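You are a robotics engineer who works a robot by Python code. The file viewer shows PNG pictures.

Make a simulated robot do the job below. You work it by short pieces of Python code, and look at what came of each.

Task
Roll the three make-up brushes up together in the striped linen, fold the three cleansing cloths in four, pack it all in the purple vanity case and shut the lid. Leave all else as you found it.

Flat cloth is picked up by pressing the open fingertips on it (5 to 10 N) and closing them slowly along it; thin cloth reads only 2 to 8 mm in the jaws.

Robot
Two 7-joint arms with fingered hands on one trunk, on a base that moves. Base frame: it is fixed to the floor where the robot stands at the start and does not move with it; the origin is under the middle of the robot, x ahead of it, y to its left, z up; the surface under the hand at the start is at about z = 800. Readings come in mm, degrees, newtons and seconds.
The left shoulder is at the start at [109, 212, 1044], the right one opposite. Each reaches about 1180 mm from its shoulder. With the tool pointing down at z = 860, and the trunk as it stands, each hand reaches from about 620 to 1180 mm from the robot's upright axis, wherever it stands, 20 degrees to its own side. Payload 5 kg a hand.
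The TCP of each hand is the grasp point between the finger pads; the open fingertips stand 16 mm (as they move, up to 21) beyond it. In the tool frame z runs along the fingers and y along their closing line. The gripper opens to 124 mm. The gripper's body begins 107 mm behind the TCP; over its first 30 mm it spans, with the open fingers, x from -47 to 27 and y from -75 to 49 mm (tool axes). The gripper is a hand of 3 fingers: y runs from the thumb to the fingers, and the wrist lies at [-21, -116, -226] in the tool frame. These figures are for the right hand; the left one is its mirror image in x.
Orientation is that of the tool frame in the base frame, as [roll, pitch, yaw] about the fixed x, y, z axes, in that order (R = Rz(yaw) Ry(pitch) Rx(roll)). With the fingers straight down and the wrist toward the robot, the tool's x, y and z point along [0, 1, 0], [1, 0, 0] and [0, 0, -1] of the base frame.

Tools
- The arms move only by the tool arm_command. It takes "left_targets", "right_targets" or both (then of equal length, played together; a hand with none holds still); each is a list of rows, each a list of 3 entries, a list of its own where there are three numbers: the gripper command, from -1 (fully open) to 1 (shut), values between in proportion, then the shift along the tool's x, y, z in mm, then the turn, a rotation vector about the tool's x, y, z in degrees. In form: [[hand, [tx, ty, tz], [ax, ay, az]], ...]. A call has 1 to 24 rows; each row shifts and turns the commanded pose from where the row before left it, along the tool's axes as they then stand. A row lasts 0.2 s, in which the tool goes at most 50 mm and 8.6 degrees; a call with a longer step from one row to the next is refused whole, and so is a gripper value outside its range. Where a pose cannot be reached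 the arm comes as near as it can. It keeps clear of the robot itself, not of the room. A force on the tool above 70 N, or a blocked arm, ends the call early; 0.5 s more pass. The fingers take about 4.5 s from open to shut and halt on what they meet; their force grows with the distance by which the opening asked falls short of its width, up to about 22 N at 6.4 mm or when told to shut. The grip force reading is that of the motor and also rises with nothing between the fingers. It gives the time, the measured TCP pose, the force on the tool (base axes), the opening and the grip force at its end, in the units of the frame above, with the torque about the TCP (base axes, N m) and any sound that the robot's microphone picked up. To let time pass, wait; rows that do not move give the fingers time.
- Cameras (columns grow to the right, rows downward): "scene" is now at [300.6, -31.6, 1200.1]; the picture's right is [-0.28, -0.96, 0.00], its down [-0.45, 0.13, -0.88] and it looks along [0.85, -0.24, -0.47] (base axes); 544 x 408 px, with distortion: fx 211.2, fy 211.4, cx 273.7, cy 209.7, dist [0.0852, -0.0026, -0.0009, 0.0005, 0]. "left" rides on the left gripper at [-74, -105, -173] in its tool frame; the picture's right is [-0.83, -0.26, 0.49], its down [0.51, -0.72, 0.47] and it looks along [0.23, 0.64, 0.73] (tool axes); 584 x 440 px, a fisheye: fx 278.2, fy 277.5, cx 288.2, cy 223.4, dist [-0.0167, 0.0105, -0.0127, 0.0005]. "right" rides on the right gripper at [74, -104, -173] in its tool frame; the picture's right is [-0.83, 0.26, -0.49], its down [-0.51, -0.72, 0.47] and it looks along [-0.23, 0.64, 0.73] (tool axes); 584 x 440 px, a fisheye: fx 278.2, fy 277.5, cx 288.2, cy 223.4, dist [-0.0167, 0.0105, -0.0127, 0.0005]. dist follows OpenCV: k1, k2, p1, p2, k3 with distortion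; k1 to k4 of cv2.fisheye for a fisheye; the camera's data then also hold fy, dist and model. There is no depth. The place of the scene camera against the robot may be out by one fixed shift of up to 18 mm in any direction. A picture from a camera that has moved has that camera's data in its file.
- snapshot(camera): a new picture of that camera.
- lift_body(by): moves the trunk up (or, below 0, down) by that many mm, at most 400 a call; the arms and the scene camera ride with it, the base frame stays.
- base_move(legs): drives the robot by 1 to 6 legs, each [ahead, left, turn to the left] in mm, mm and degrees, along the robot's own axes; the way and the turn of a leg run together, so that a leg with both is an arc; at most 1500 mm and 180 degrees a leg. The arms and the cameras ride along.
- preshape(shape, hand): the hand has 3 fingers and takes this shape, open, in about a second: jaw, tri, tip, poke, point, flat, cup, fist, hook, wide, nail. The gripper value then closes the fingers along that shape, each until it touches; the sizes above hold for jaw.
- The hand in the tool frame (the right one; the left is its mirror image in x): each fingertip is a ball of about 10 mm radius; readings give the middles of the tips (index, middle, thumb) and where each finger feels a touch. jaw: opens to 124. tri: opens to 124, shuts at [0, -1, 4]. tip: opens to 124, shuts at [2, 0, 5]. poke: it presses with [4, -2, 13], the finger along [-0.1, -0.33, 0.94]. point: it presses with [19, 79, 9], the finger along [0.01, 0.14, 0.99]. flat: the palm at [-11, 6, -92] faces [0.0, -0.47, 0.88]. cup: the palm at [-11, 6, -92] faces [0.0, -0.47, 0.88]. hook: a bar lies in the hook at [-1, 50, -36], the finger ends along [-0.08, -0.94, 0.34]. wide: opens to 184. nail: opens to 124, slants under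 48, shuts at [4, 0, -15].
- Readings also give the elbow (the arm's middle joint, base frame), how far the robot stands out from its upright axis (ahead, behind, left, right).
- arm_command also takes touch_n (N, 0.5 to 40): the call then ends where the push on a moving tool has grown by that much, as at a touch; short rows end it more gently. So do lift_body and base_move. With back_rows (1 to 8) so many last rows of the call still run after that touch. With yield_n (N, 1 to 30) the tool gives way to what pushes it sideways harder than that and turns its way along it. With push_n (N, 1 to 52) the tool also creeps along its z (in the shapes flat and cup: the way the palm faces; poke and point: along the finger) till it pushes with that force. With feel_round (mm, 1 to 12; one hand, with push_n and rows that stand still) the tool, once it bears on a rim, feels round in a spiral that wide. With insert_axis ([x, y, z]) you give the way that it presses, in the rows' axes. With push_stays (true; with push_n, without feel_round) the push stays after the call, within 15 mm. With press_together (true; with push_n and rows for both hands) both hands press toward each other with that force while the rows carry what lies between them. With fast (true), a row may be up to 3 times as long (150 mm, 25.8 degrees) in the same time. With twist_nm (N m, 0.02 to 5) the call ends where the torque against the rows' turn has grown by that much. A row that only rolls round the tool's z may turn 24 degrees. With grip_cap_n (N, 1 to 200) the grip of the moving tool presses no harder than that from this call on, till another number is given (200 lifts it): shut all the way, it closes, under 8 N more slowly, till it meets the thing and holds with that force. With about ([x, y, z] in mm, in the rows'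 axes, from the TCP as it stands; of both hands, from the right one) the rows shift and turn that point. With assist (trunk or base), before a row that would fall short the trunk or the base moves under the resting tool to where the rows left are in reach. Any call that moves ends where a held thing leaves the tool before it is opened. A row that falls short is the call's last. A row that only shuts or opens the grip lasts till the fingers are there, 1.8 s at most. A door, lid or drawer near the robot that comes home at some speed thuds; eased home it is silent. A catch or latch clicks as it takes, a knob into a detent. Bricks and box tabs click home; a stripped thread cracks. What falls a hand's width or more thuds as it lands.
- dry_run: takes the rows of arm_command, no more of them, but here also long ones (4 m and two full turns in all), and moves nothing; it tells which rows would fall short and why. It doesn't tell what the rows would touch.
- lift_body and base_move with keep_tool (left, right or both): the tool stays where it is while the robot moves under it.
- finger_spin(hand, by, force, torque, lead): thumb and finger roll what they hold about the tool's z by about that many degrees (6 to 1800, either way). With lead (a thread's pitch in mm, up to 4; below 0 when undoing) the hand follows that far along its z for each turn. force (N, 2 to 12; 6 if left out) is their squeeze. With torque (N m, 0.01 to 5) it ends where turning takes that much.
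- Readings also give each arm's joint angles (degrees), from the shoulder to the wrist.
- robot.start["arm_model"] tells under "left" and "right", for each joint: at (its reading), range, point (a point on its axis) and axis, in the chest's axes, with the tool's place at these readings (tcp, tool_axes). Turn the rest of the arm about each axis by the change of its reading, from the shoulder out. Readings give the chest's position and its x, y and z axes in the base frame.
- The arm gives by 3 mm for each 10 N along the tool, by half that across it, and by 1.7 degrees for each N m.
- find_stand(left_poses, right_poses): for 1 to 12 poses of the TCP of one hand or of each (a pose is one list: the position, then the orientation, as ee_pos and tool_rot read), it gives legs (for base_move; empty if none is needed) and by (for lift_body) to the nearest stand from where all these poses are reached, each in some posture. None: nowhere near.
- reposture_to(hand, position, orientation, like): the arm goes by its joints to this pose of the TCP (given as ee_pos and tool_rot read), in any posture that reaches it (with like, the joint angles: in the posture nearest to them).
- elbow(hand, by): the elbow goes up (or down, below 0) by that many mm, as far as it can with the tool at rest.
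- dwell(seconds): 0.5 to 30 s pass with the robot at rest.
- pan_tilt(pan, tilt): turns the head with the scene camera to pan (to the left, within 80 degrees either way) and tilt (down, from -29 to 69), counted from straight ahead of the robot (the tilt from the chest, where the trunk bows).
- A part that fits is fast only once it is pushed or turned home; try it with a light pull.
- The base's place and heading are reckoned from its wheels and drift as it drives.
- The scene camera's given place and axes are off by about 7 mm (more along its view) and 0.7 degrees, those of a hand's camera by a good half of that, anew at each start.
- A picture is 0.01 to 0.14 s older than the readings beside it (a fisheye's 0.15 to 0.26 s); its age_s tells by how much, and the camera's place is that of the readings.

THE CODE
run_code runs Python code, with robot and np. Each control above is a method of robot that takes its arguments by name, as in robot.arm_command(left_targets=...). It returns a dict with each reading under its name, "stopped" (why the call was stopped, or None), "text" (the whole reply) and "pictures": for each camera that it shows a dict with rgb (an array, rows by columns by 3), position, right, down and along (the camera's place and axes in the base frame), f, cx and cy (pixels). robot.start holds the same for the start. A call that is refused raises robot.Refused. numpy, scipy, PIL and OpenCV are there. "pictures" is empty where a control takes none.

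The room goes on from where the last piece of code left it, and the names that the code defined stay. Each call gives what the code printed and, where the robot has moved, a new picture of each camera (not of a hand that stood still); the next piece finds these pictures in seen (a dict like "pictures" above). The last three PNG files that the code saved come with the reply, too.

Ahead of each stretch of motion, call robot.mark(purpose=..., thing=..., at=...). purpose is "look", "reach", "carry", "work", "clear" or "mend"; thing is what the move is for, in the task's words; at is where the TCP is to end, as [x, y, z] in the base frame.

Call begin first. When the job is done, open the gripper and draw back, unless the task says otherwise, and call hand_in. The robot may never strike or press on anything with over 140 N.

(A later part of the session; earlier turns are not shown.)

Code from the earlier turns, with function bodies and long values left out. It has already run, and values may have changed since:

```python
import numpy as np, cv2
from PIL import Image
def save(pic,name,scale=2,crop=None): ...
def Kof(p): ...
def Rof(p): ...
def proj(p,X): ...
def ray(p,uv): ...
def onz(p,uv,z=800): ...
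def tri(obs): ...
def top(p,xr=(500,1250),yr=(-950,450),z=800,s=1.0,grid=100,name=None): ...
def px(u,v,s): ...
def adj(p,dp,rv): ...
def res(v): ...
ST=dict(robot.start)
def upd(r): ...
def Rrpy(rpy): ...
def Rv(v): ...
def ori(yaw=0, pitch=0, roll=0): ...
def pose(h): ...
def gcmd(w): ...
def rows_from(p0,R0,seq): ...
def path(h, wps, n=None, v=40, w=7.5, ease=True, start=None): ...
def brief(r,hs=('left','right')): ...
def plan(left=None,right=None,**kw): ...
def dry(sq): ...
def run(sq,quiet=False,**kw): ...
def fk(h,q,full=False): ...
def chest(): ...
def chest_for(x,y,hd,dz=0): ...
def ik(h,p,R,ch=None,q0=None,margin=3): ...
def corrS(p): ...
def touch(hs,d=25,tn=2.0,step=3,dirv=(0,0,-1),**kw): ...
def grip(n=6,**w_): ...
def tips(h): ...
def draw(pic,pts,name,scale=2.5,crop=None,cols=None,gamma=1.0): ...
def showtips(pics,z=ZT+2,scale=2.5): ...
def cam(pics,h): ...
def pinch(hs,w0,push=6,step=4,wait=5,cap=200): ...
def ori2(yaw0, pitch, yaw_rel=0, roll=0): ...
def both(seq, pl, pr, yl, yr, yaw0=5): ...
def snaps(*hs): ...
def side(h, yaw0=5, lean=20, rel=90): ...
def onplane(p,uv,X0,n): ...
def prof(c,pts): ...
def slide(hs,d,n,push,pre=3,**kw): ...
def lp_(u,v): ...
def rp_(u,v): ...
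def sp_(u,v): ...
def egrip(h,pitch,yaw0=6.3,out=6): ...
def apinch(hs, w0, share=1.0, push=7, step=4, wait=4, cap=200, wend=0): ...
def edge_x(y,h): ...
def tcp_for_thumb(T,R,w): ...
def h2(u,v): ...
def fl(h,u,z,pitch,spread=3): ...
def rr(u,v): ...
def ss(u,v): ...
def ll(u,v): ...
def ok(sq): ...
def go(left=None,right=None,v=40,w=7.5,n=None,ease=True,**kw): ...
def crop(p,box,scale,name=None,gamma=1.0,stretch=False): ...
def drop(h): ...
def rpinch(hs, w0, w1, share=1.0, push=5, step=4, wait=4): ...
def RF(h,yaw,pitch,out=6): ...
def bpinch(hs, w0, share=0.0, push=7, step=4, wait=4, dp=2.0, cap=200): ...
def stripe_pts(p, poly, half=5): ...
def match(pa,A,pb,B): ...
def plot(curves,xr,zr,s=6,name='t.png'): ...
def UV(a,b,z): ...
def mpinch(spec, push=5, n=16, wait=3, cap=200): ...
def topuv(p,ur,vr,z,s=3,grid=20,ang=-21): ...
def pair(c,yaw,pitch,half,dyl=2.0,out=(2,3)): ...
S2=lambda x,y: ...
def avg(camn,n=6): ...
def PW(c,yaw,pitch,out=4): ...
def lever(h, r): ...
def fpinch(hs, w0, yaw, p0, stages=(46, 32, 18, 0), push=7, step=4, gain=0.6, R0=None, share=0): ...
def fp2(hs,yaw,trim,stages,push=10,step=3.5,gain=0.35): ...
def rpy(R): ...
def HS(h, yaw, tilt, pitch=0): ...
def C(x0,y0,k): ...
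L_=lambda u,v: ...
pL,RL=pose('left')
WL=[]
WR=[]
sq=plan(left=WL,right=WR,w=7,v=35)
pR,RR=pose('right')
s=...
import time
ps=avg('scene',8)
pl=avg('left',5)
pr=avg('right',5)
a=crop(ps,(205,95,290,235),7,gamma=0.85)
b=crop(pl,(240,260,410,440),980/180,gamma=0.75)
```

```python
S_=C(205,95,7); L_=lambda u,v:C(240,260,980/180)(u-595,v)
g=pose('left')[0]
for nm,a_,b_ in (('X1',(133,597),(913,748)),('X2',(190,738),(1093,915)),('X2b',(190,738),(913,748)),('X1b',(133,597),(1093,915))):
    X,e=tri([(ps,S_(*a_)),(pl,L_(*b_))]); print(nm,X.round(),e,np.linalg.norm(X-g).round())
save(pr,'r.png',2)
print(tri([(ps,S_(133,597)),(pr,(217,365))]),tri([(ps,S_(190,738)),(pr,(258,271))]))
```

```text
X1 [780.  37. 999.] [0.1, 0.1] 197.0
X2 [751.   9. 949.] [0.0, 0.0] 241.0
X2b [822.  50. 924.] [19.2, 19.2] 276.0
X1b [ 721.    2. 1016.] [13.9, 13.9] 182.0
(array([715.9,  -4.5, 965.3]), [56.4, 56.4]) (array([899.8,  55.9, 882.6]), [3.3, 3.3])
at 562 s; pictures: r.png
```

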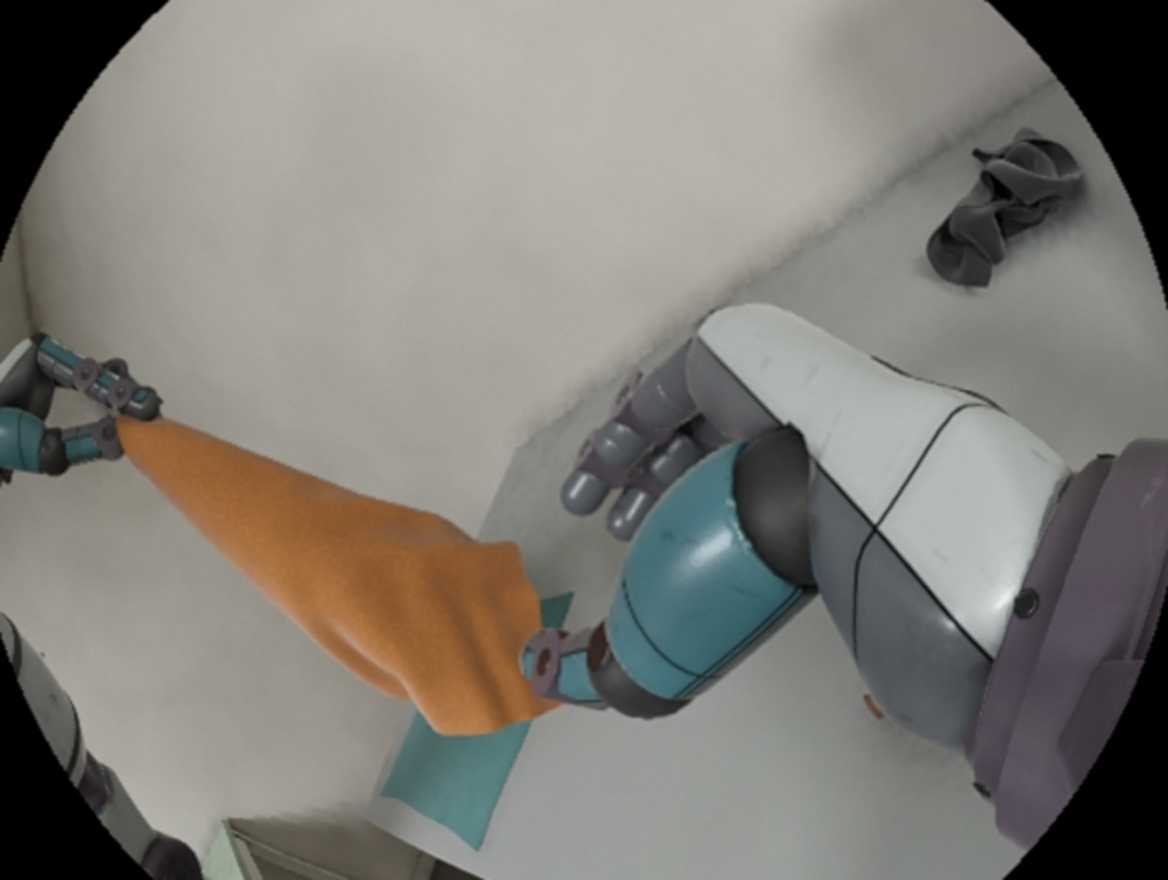

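```python
def polymatch(pa,ptsA,pb,polyB):
    pb_=np.array(polyB,float); t=np.linspace(0,len(pb_)-1,200); dense=np.c_[np.interp(t,range(len(pb_)),pb_[:,0]),np.interp(t,range(len(pb_)),pb_[:,1])]
    out=[]
    for a_ in ptsA:
        res=[tri([(pa,a_),(pb,tuple(b_))]) for b_ in dense]; i=int(np.argmin([e[0] for _,e in res])); out.append((res[i][0].round(),res[i][1][0]))
    return out
for o in polymatch(ps,[S_(*u) for u in [(133,597),(160,630),(190,675),(225,730),(270,775)]],pl,[L_(*u) for u in [(913,748),(965,780),(1020,835),(1085,880),(1160,965),(1200,1000)]]): print(o)
for o in polymatch(ps,[S_(*u) for u in [(150,570),(165,550)]],pl,[L_(*u) for u in [(913,748),(922,722),(932,703),(940,685)]]): print(o)
print(ST['left_joint angles'])
for yw in (60,90,110,-90,-120,-150):
  for pt in (28,0,-25):
    q,e,ea,pts=ik('left',(730,-80,1170),ori(yw,pt)); print('L',yw,pt,q.round(),round(e,1),round(ea,1),pts[3].round(),pts[5].round())
for yw in (-30,-60,-90,-120):
    q,e,ea,pts=ik('right',(680,-80,990),HS('right',yw,85)); print('R',yw,q.round(),round(e,1),round(ea,1),pts[3].round(),pts[5].round())
```

```text
(array([780.,  37., 999.]), 0.1)
(array([770.,  23., 989.]), 0.0)
(array([755.,   8., 975.]), 0.1)
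(array([728., -13., 962.]), 0.0)
(array([725., -23., 946.]), 7.0)
(array([ 783.,   29., 1010.]), 0.0)
(array([ 785.,   23., 1018.]), 0.0)
[125.0, 30.1, -48.2, 98.0, 38.4, -87.5, 54.4]
L 60 28 [ 167.   11. -110.   83.   69. -112.  107.] 1.7 0.9 [ 348.  113. 1327.] [ 607. -246. 1315.]
L 60 0 [ 161.   15.  -97.   71.   83. -112.  101.] 0.0 0.0 [ 363.  148. 1291.] [ 654. -170. 1395.]
L 60 -25 [ 156.   17.  -90.   60.   97. -112.   96.] 0.0 0.0 [ 375.  166. 1260.] [ 707.  -78. 1423.]
L 90 28 [ 167.  -14. -144.   44.  102. -112.  103.] 54.9 5.0 [ 364.  -79. 1303.] [ 757. -283. 1309.]
L 90 0 [ 167.    9. -113.   62.  100. -112.  123.] 11.8 6.6 [ 352.   96. 1327.] [ 694. -177. 1392.]
L 90 -25 [ 162.   15. -101.   59.  109. -112.  126.] 0.0 0.0 [ 360.  151. 1294.] [ 709.  -90. 1423.]
L 110 28 [ 167.  -13. -144.   44.  107. -112.  115.] 61.1 18.7 [ 365.  -67. 1305.] [ 762. -263. 1313.]
L 110 0 [ 167.    8. -116.   59.  110. -112.  140.] 22.9 13.7 [ 354.   89. 1326.] [ 713. -163. 1389.]
L 110 -25 [ 165.   13. -108.   58.  117. -112.  145.] 0.0 0.0 [ 353.  136. 1311.] [ 713.  -96. 1423.]
L -90 28 [ 120.   10.  -14.   61.   94. -105.  -43.] 0.0 0.0 [ 437.  142. 1003.] [ 751.  128. 1315.]
L -90 0 [ 133.   12.  -38.   53.   92. -112.  -46.] 0.0 0.0 [ 434.  143. 1106.] [ 751.   36. 1395.]
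L -90 -25 [ 148.   11.  -71.   48.  100. -112.  -51.] 0.0 0.0 [ 413.  118. 1208.] [ 751.  -70. 1423.]
L -120 28 [ 145.   13.  -86.   29.  161. -112.  -81.] 4.3 2.7 [ 419.  136. 1178.] [ 839.   95. 1314.]
L -120 0 [ 155.    9. -100.   32.  148. -112.  -88.] 0.0 0.0 [ 401.  104. 1244.] [ 806.   10. 1395.]
L -120 -25 [ 153.   10.  -85.   47.  115. -112.  -81.] 0.0 0.0 [ 400.  113. 1241.] [ 753.  -82. 1423.]
L -150 28 [ 147.   16.  -91.   39.  161. -112.  -97.] 32.3 23.4 [ 407.  161. 1192.] [ 818.   62. 1325.]
L -150 0 [ 163.    8. -122.   39.  161. -112. -119.] 13.9 10.6 [ 376.   94. 1293.] [ 788.  -28. 1401.]
L -150 -25 [ 159.   10. -100.   47.  128. -112. -113.] 0.0 0.0 [ 381.  107. 1280.] [ 749.  -94. 1423.]
R -30 [ 60. -20.  -8. 125.   1. -65.  71.] 0.0 0.0 [ 198. -218.  636.] [ 467. -218.  988.]
R -60 [ 62. -14. -28. 121. -47. -71. 109.] 0.0 0.0 [ 216. -249.  631.] [426. -93. 988.]
R -90 [  83.   -4.  -50.  105.  -62. -112.  134.] 0.0 0.0 [ 361. -304.  720.] [454.  36. 988.]
R -120 [  80.  -20.  -38.   85.  -93. -112.  136.] 6.6 6.2 [ 311. -187.  727.] [526. 114. 971.]
at 562 s; pictures: none, as the robot has not moved
```

```python
robot.mark(purpose='mend',thing='orange cleansing cloth',at=ST['left_ee_pos'])
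r=upd(robot.lift_body(by=170,keep_tool='both')); brief(r); print(ST['chest position'],ST['chest axes'],ST['left_joint angles'],ST['right_joint angles'])
for pt in (15,5,-5):
    W=[([765,-40,1183],HS('left',-40,6,22)),([750,-55,1180],HS('left',-90,3,(22+pt)/2)),([735,-70,1178],HS('left',-130,0,pt))]
    sq=plan(left=W,w=7.5); print(pt,ok(sq),len(sq['left']))
    q,e,ea,pts=ik('left',W[-1][0],W[-1][1],q0=[125,10,-30,60,110,-100,-70]); print(q.round(),round(e,1),round(ea,1),pts[3].round(),pts[5].round())
```

```text
t 565.2 stopped: None
  left [780.5, -27.3, 1184.3] [151.9, 10.2, 96.0] F [-0.7, 0.1, -0.6] w 0.0 gf 21.7 elb [319.9, 300.9, 1116.9]
  right [780.4, -214.8, 964.3] [-179.5, -80.4, 95.5] F [-0.8, 0.6, 0.2] w 51.7 gf 0.1 elb [275.0, -467.1, 824.0]
[-51.7, -196.7, 1213.2] [[0.8632, 0.0873, -0.4972], [-0.1006, 0.9949, 0.0001], [0.4947, 0.0499, 0.8676]] [104.9, 34.4, -54.7, 101.9, 30.4, -76.3, 60.8] [61.9, 10.8, 1.3, 82.8, 75.6, -63.4, 27.6]
left hand would fall short: row 19 (row 19: joint 6 at its end (1 is at the shoulder); short by 3.0 mm and 4.0 degrees; no clear posture reaches the last pose from here; it does with the base 100.0 mm ahead and 0.0 to the left; it does with the tool turned by [3.0, -29.0, 5.0] degrees about the base axes; with assist the robot looks for a place from which the rows are in reach)
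left fingertips at the last pose, as now bent (base frame): [[724.0, -64.0, 1174.0], [744.0, -84.0, 1175.0], [741.0, -66.0, 1173.0]]
15 False 20
[ 135.    9. -110.   27.  161. -112. -105.] 6.3 4.0 [ 403.  104. 1315.] [ 839.   52. 1370.]
5 True 20
[ 138.    6. -119.   27.  161. -112. -109.] 0.5 0.3 [ 401.   79. 1336.] [ 836.   20. 1393.]
-5 True 21
[ 131.   11.  -82.   38.  122. -112.  -97.] 0.0 0.0 [ 403.  116. 1301.] [ 813.  -10. 1413.]
at 566 s; pictures: scene
```

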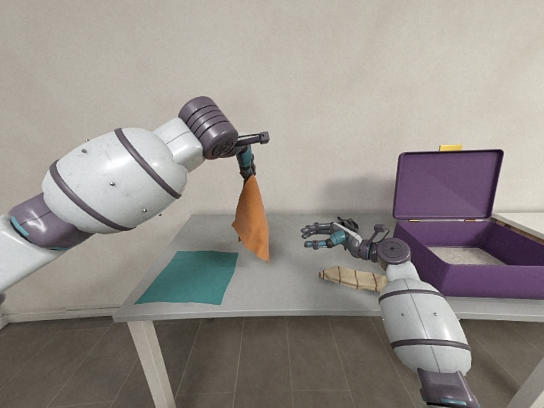

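```python
W=[([760,-32,1183],HS('left',-40,6,20)),([735,-38,1180],HS('left',-90,3,10)),([715,-42,1178],HS('left',-128,0,0))]
robot.mark(purpose='mend',thing='orange cleansing cloth',at=[715,-42,1178])
r=go(left=W,w=7.5); print(ST['left_joint angles'])
time.sleep(2)
ps=avg('scene',8); pl=avg('left',5); pr=avg('right',5)
a=crop(ps,(205,165,305,295),7,gamma=0.85); b=crop(pr,(20,200,320,440),910/240,gamma=0.75)
Image.fromarray(np.hstack([a,b[:910]])).save('a.png')
```

```text
t 570.7 stopped: None
  left [715.0, -42.4, 1180.2] [-180.0, 0.2, -37.9] F [-0.3, -0.1, 0.0] w 0.0 gf 22.2 elb [399.1, 152.8, 1269.0]
[125.6, 14.9, -69.7, 42.7, 117.1, -115.3, -91.4]
at 573 s; pictures: scene, left, a.png
```

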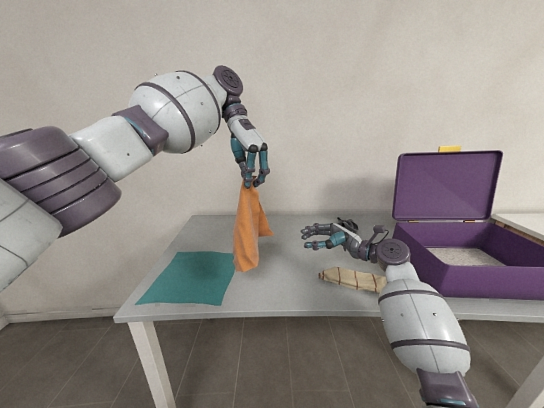

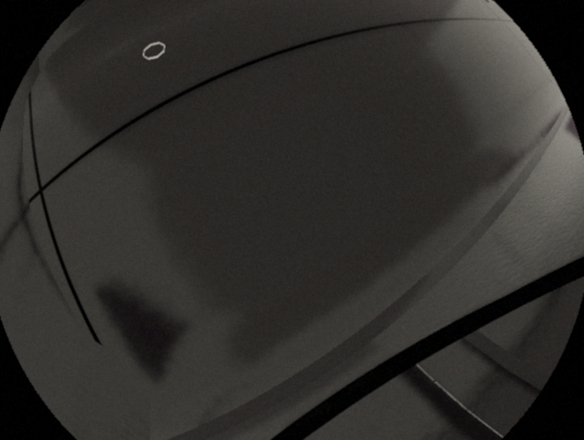

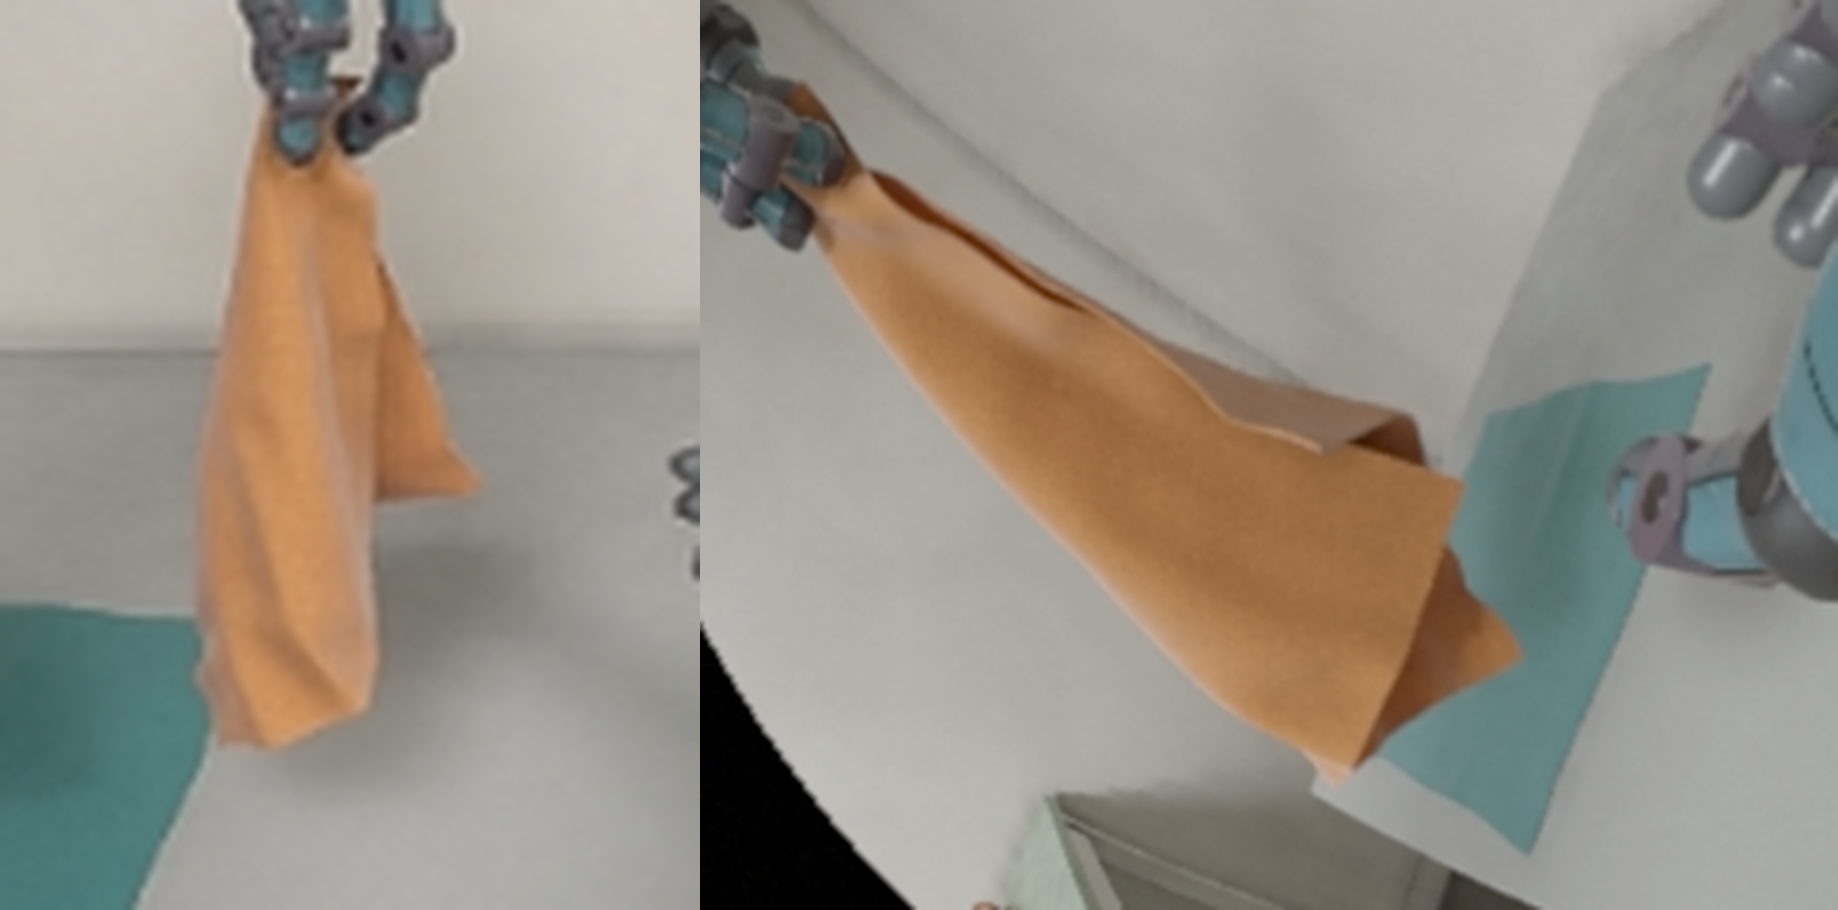

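```python
S_=C(205,165,7); R_=lambda u,v:C(20,200,910/240)(u-700,v)
X,e=tri([(ps,S_(483,487)),(pr,R_(1322,452))]); print('R1',X.round(),e)
for o in polymatch(ps,[S_(*u) for u in [(462,460),(445,420),(425,365),(400,305)]],pr,[R_(*u) for u in [(1322,452),(1275,435),(1225,415),(1190,372),(1140,332),(1090,305)]]): print('up',o)
for o in polymatch(ps,[S_(*u) for u in [(455,493),(420,496),(385,499)]],pr,[R_(*u) for u in [(1322,452),(1360,432),(1400,413),(1415,422),(1425,462)]]): print('low',o)
print('Q',onplane(pr,[R_(1464,485),R_(1355,768)],np.array([0,-65,0.]),np.array([0,1.,0])).round())
```

```text
R1 [ 731. -115. 1004.] [0.0, 0.0]
up (array([ 729., -105., 1019.]), 0.0)
up (array([ 732.,  -98., 1038.]), 0.0)
up (array([ 736.,  -88., 1063.]), 0.1)
up (array([ 740.,  -76., 1081.]), 7.9)
low (array([752., -99., 987.]), 0.0)
low (array([754., -82., 983.]), 0.0)
low (array([757., -65., 978.]), 0.0)
Q [[751. -65. 946.]
 [650. -65. 941.]]
at 573 s; pictures: none, as the robot has not moved
```

```python
Rg=HS('right',-12,75); Pg=np.array([742,-91,1013.])
robot.mark(purpose='mend',thing='orange cleansing cloth',at=Pg.tolist())
r=go(right=[(Pg-Rg[:,2]*55+[-3,0,-4],Rg,gcmd(44)),(Pg,Rg)],v=22)
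ps=avg('scene',6); pr=avg('right',4)
a=crop(ps,(225,190,305,270),10,gamma=0.85); b=crop(pr,(190,200,350,360),5,gamma=0.7)
Image.fromarray(np.hstack([a,b])).save('a.png')
```

```text
t 574.9 stopped: None
  right [741.9, -89.7, 1012.6] [179.3, -75.0, 78.7] F [-0.6, 0.4, -0.3] w 45.5 gf 0.0 elb [256.1, -465.9, 811.9]
at 576 s; pictures: scene, right, a.png
```

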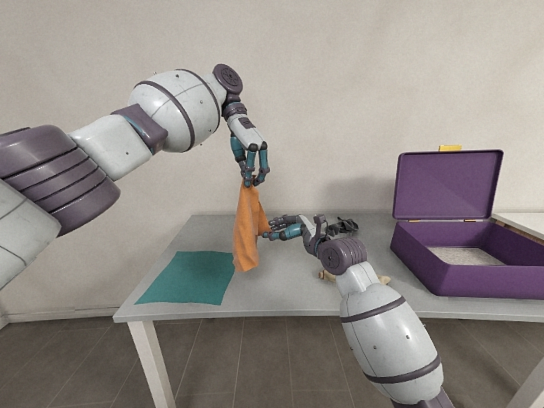

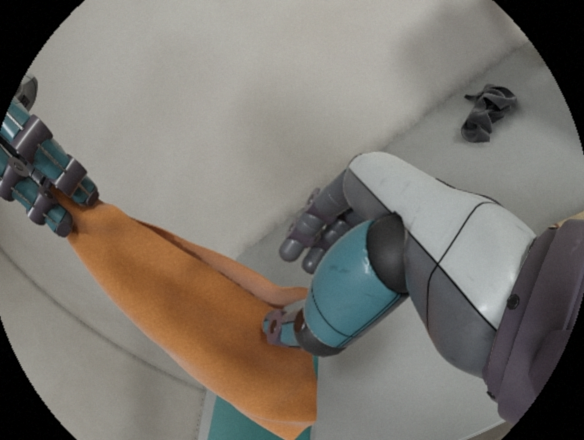

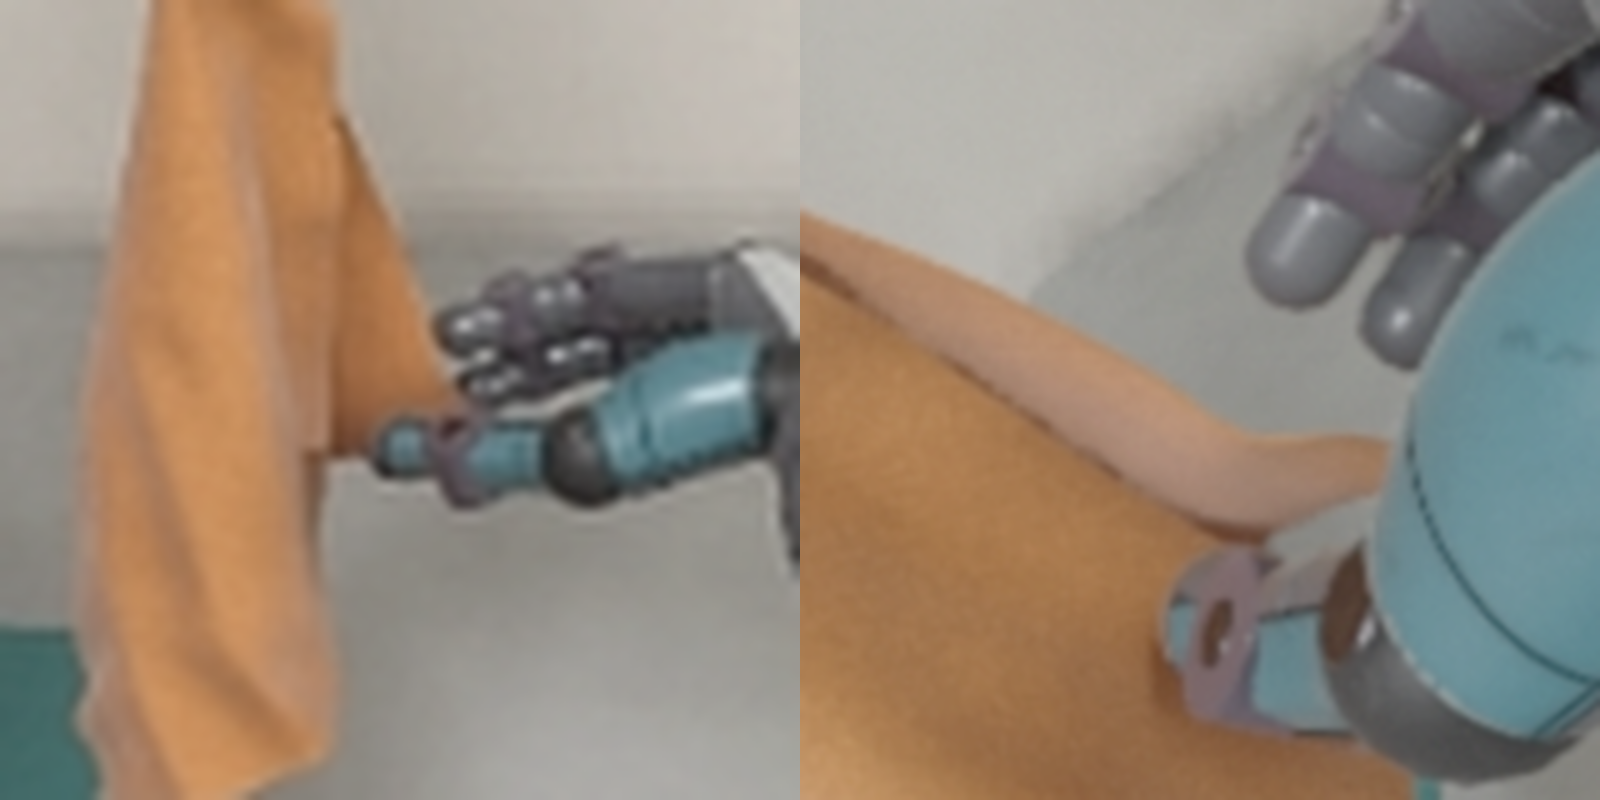

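```python
p_,R_=pose('right')
r=run({'right':[(p_+R_[:,2]*2,R_,gcmd(30)),(p_+R_[:,2]*3,R_,1.0),(p_+R_[:,2]*3,R_,1.0),(p_+R_[:,2]*3,R_,1.0)]}); print(r['right_fingertips'],r.get('right_touch'))
ps=avg('scene',6); pr=avg('right',4)
a=crop(ps,(225,190,305,270),10,gamma=0.85); b=crop(pr,(190,200,350,360),5,gamma=0.7)
Image.fromarray(np.hstack([a,b])).save('a.png')
```

```text
t 577.0 stopped: None
  right [743.4, -87.8, 1011.5] [179.3, -74.9, 78.6] F [-0.8, 0.2, -0.1] w 25.4 gf 0.0 elb [256.1, -463.9, 811.9]
[[7.4, 19.2, 4.5], [-15.5, 19.3, 5.3], [1.0, -25.1, 2.7]] None
at 580 s; pictures: scene, right, a.png
```

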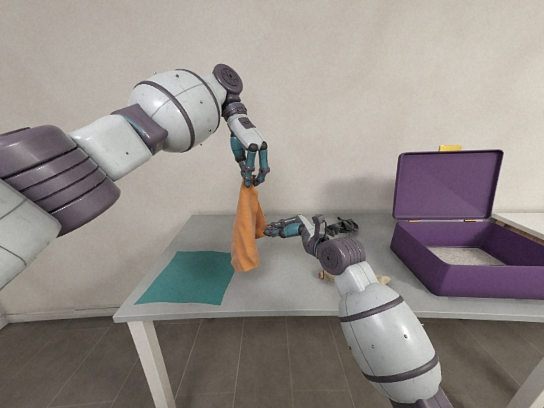

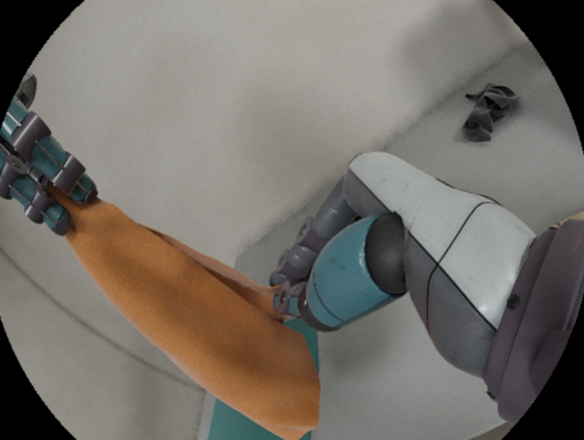

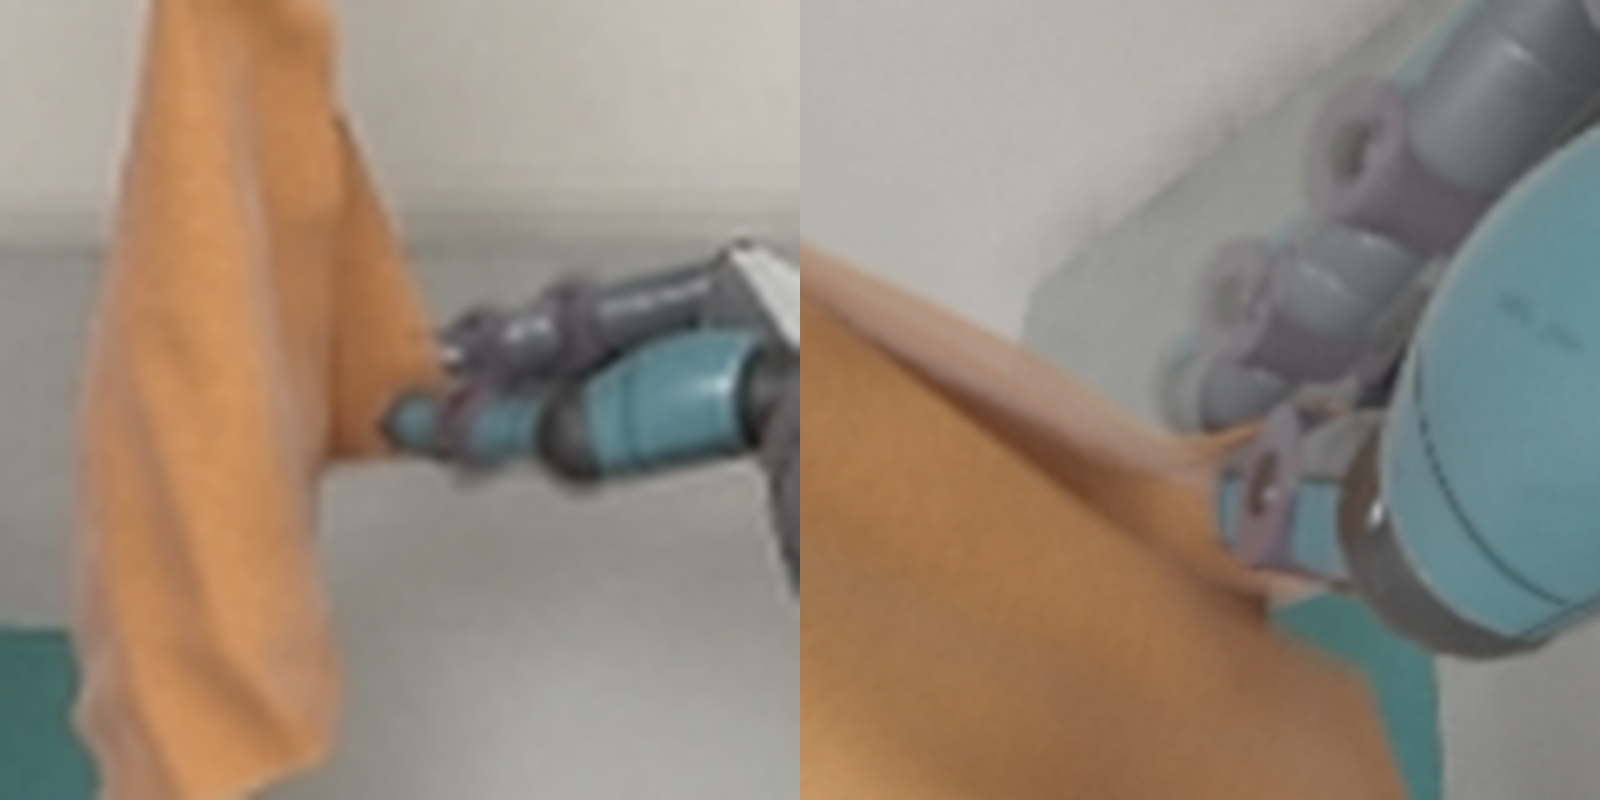

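```python
r=run({'right':[(*pose('right'),1.0)]},quiet=True); print(r['right_gripper_width'],r['right_grip_force'],r['right_fingertips'])
pL,RL=pose('left')
robot.mark(purpose='mend',thing='orange cleansing cloth',at=[760,-235,1140])
r=go(right=[([752,-160,1040],HS('right',-4,55,5)),([758,-215,1095],HS('right',3,30,12)),([760,-238,1140],HS('right',6,10,20))],left=[([720,-35,1150],HS('left',-128,0,0))],v=25,w=7)
time.sleep(1.5)
ps=avg('scene',6); crop(ps,(200,150,360,320),6,'a.png',gamma=0.85)
```

```text
0.0 21.8 [[8.4, 1.7, 5.5], [-15.7, 0.8, 4.8], [-2.0, -10.9, 4.2]]
t 584.2 stopped: None
  left [721.0, -43.6, 1150.4] [179.4, -0.6, -39.1] F [2.0, -22.7, -0.5] w 0.0 gf 21.8 elb [401.0, 154.0, 1254.0]
  right [758.1, -232.1, 1139.8] [160.1, -10.3, 96.0] F [-2.0, 22.5, 0.0] w 0.0 gf 22.3 elb [391.9, -590.1, 1025.0]
at 585 s; pictures: scene, right, left, a.png
```

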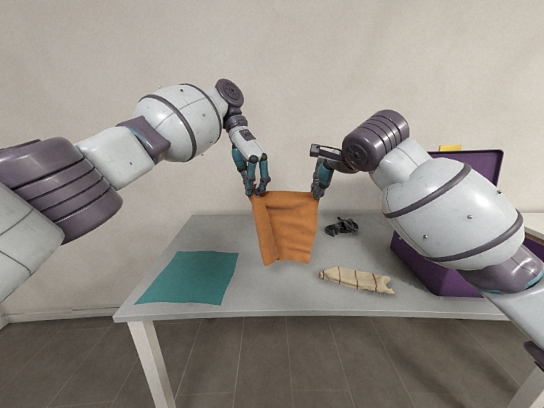

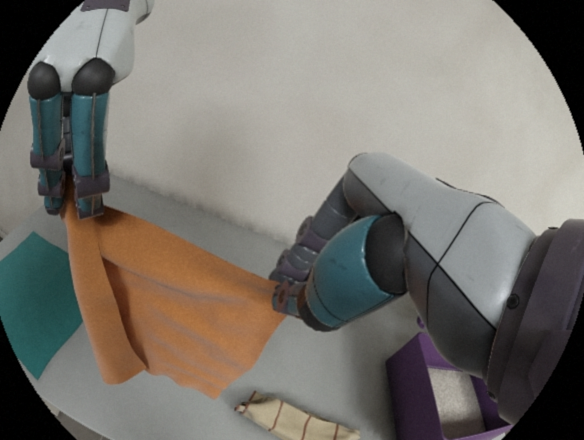

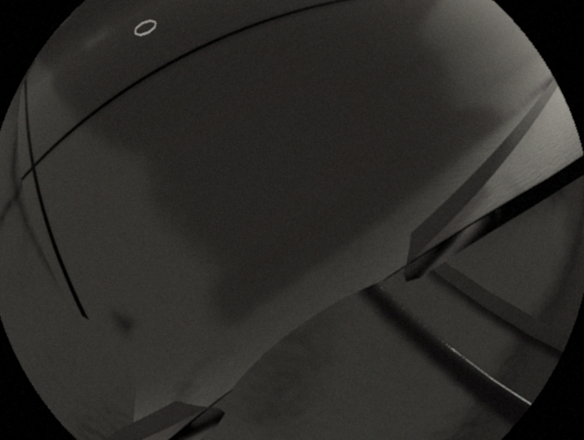

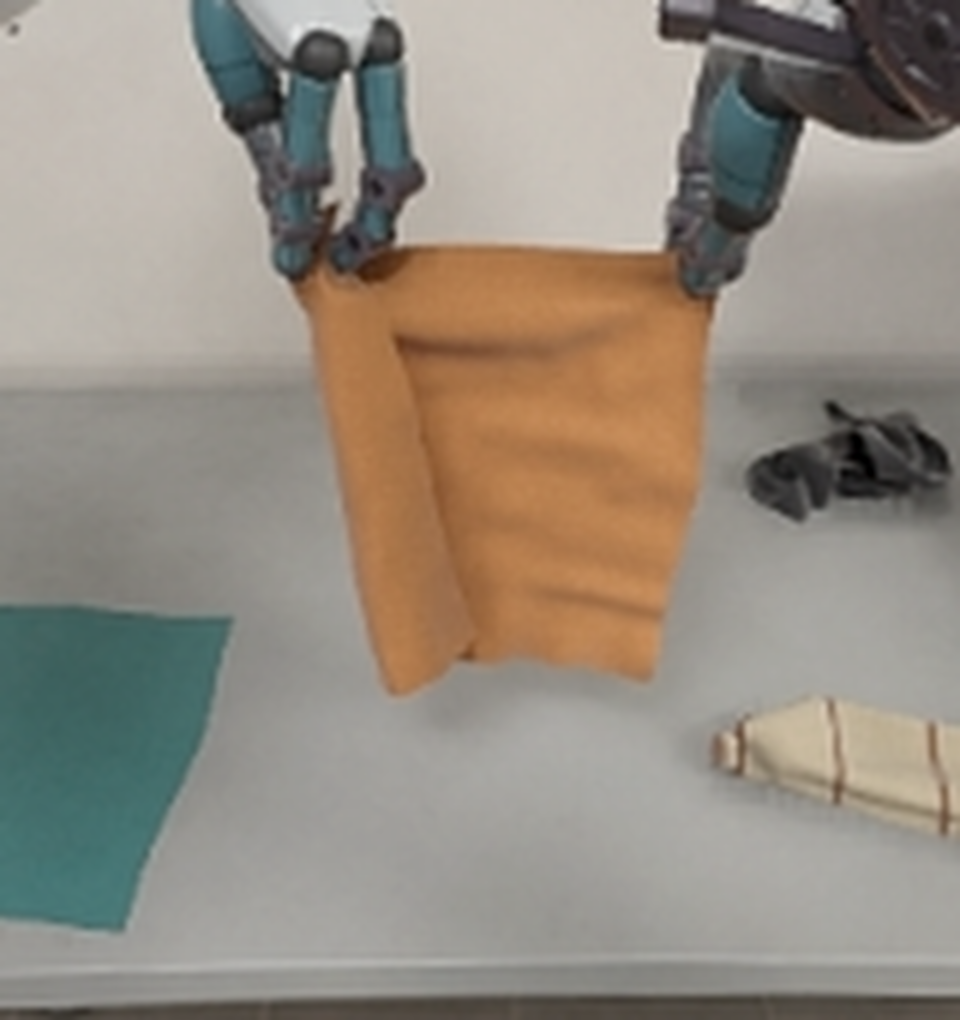

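```python
pL,RL=pose('left'); pR,RR=pose('right')
sL=[(pL+[1,-5,0],RL,1.0),(pL+[2,-10,0],RL,gcmd(46))]+[(pL+[2,-10,0],RL,gcmd(46))]*3
sR=[(pR+[0,4,0],RR,1.0)]+[(pR+[0,8,0],RR,1.0)]*4
g=gcmd(46)
a=path('left',[(pL+[0,15,25],RL,g),([715,70,1150],HS('left',-80,10,5),g),([735,110,1060],HS('left',-25,45,5),g),([755,40,985],HS('left',6,75),g)],start=(sL[-1][0],RL),w=8,v=40)
b=path('right',[([760,-215,1165],HS('right',6,8,20)),([760,-200,1190],HS('right',6,-5,20)),([760,-170,1205],HS('right',6,-32,20))],start=(sR[-1][0],RR),n=len(a))
sq={'left':sL+a,'right':sR+b}; print(len(a),ok(sq))
q,e,ea,pts=ik('right',(760,-170,1205),HS('right',6,-32,20)); print(q.round(),e,ea,pts[3].round(),pts[5].round())
```

```text
22 True
[ 111.   20.  -59.   96.   18. -104.   28.] 0.00041629748432750675 0.0004945793254096986 [ 456. -491. 1153.] [ 567. -117. 1362.]
at 585 s; pictures: scene
```

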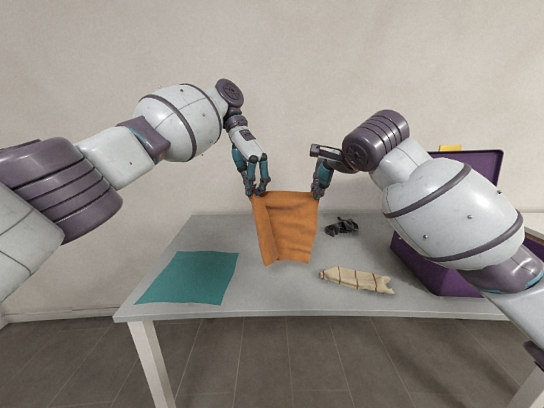

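```python
robot.mark(purpose='mend',thing='orange cleansing cloth',at=[755,40,985])
r=run(sq); print(ST['left_joint angles'])
time.sleep(2.4)
ps=avg('scene',8); pl=avg('left',5); pr=avg('right',5)
a=crop(ps,(215,155,325,295),6.5,gamma=0.85); b=crop(pl,(260,180,560,420),910/240,gamma=0.75)
Image.fromarray(np.hstack([a[:910],b[:910]])).save('a.png')
```

```text
t 592.8 stopped: None
  left [752.7, 52.1, 985.8] [179.3, 73.9, 96.3] F [-1.0, 0.7, -0.3] w 47.1 gf 0.0 elb [193.0, 401.0, 1063.0]
  right [761.3, -175.7, 1205.0] [159.8, 32.2, 96.1] F [1.0, 0.7, -0.6] w 0.0 gf 22.1 elb [455.0, -498.0, 1155.0]
[91.3, 52.4, -68.4, 84.1, 138.5, -23.5, 11.7]
at 596 s; pictures: scene, right, left, a.png
```

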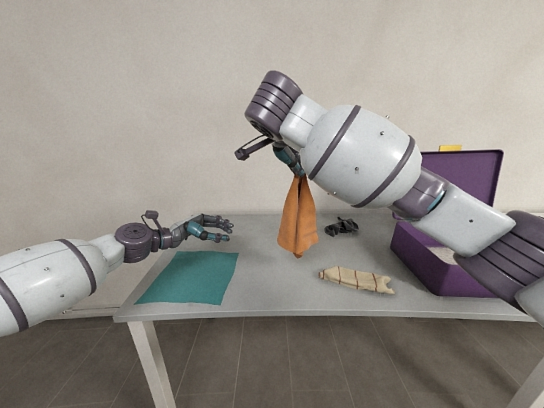

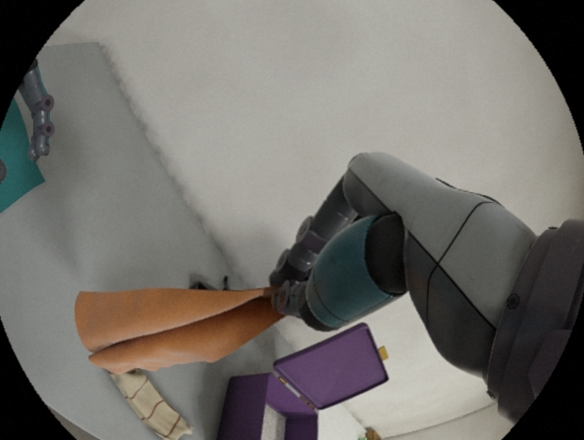

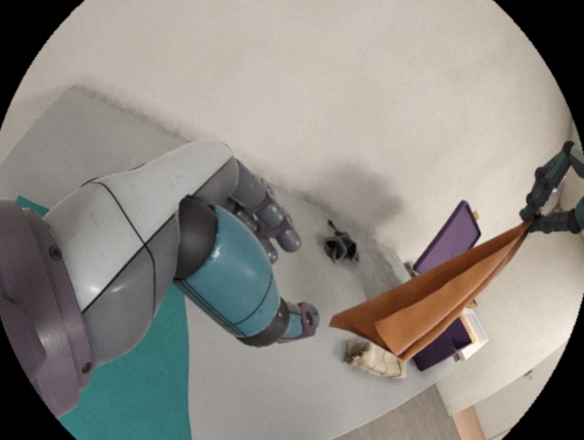

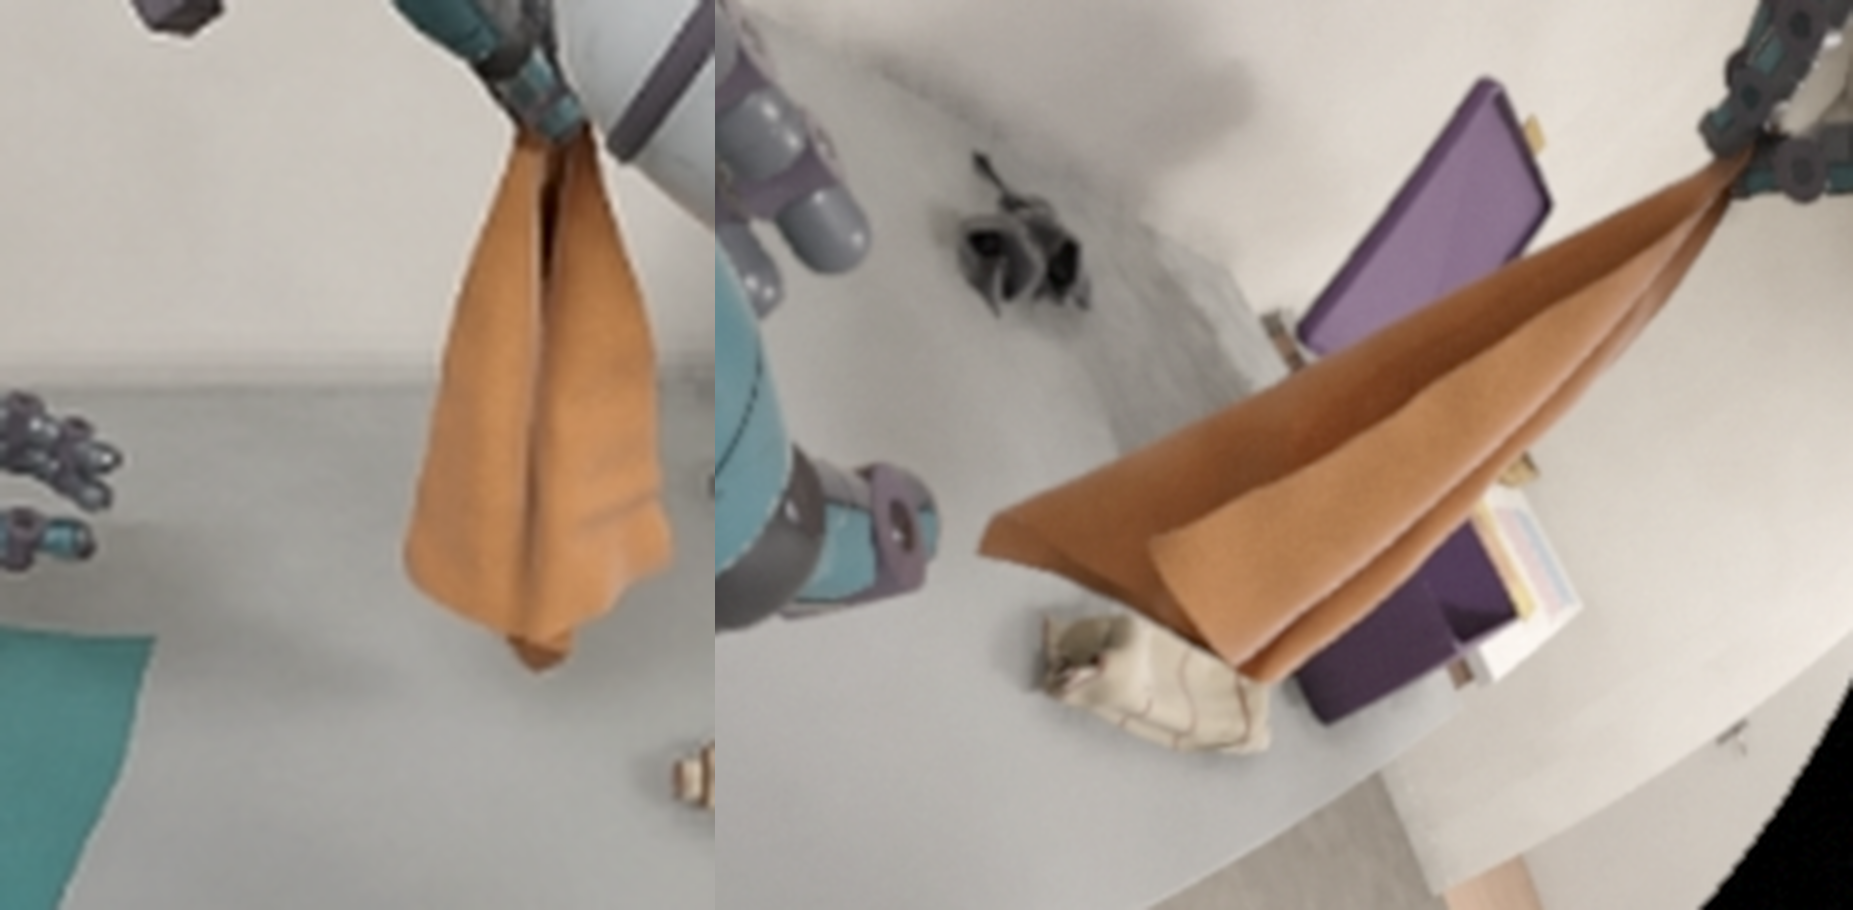

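```python
S_=C(215,155,6.5); L_=lambda u,v:C(260,180,910/240)(u-715,v)
for a_ in ((405,570),(404,550),(412,585)):
    print(tri([(ps,S_(*a_)),(pl,L_(1149,543))]))
print(tri([(pr,(77,294)),(pl,L_(1149,543))]))
for o in polymatch(pl,[L_(*u) for u in [(1149,543),(1200,512),(1260,485),(1330,452)]],pr,[(76,300),(79,292),(100,291),(140,290),(200,289)]): print('up',o)
for o in polymatch(pl,[L_(*u) for u in [(1160,575),(1185,612),(1215,645),(1240,665)]],ps,[S_(*u) for u in [(404,550),(405,570),(415,590),(450,608),(500,632),(520,640)]]): print('low',o)
crop(pr,(60,270,200,390),7,'b.png',gamma=0.8);
```

```text
(array([ 754.3, -124.3,  957.8]), [2.0, 2.0])
(array([ 756. , -122.6,  963. ]), [3.0, 3.0])
(array([ 754.3, -128.7,  952.8]), [5.4, 5.4])
(array([ 750.5, -118.9,  961.2]), [2.6, 2.6])
up (array([ 753., -120.,  961.]), 0.1)
up (array([ 755., -124.,  981.]), 0.1)
up (array([ 752., -126., 1003.]), 0.1)
up (array([ 749., -128., 1027.]), 0.1)
low (array([ 744., -127.,  958.]), 0.0)
low (array([ 730., -134.,  959.]), 0.0)
low (array([ 719., -153.,  956.]), 0.0)
low (array([ 710., -160.,  959.]), 0.0)
at 596 s; pictures: b.png
```

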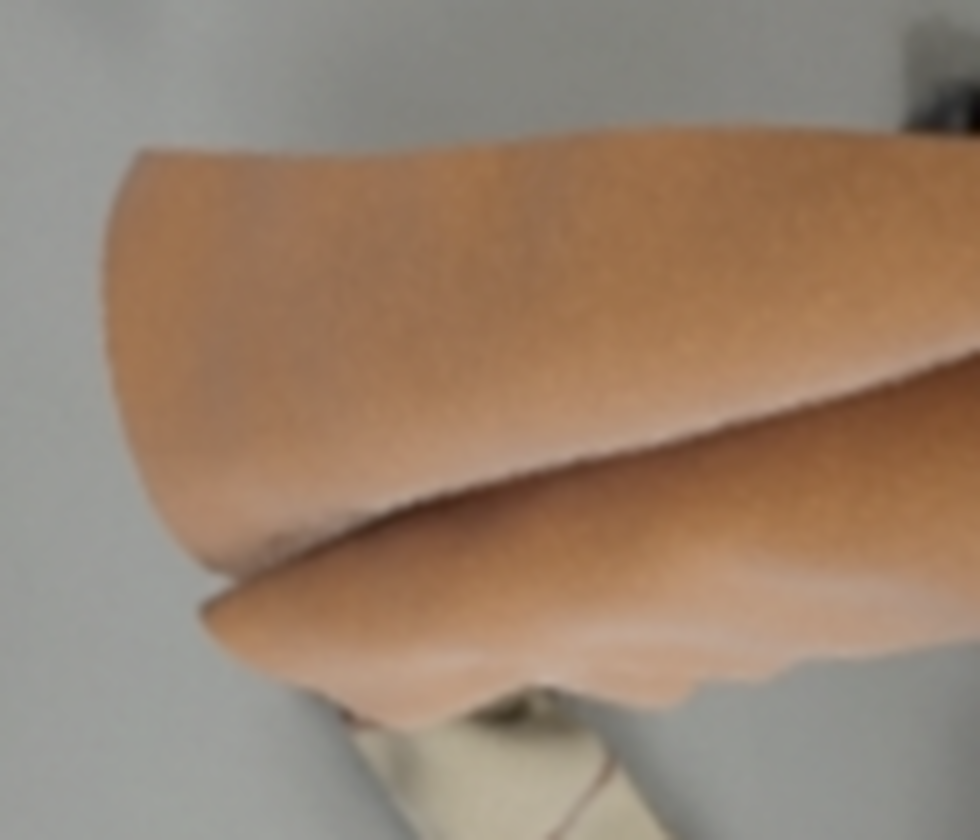

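```python
pR,RR=pose('right')
Rg=HS('left',-15,85); Pg=np.array([717,-150,982.])
robot.mark(purpose='mend',thing='orange cleansing cloth',at=(Pg-Rg[:,2]*60).round().tolist())
r=go(left=[(Pg-Rg[:,2]*60,Rg,gcmd(44))],right=[(pR,Rv([0,0,30])@RR)],v=25,w=5)
time.sleep(1.5)
ps=avg('scene',8); pl=avg('left',5); pr=avg('right',5)
a=crop(ps,(245,200,325,280),10,gamma=0.85); b=crop(pl,(250,220,410,380),5,gamma=0.7)
Image.fromarray(np.hstack([a,b])).save('a.png')
```

```text
t 598.5 stopped: None
  left [732.0, -92.0, 987.3] [178.9, 85.2, 74.0] F [-1.1, 0.5, 0.0] w 44.9 gf 0.1 elb [259.2, 299.9, 981.2]
  right [761.6, -175.5, 1205.4] [159.7, 32.0, 125.8] F [0.7, 0.0, 0.0] w 0.0 gf 21.7 elb [428.0, -576.9, 1129.9]
at 600 s; pictures: scene, right, left, a.png
```

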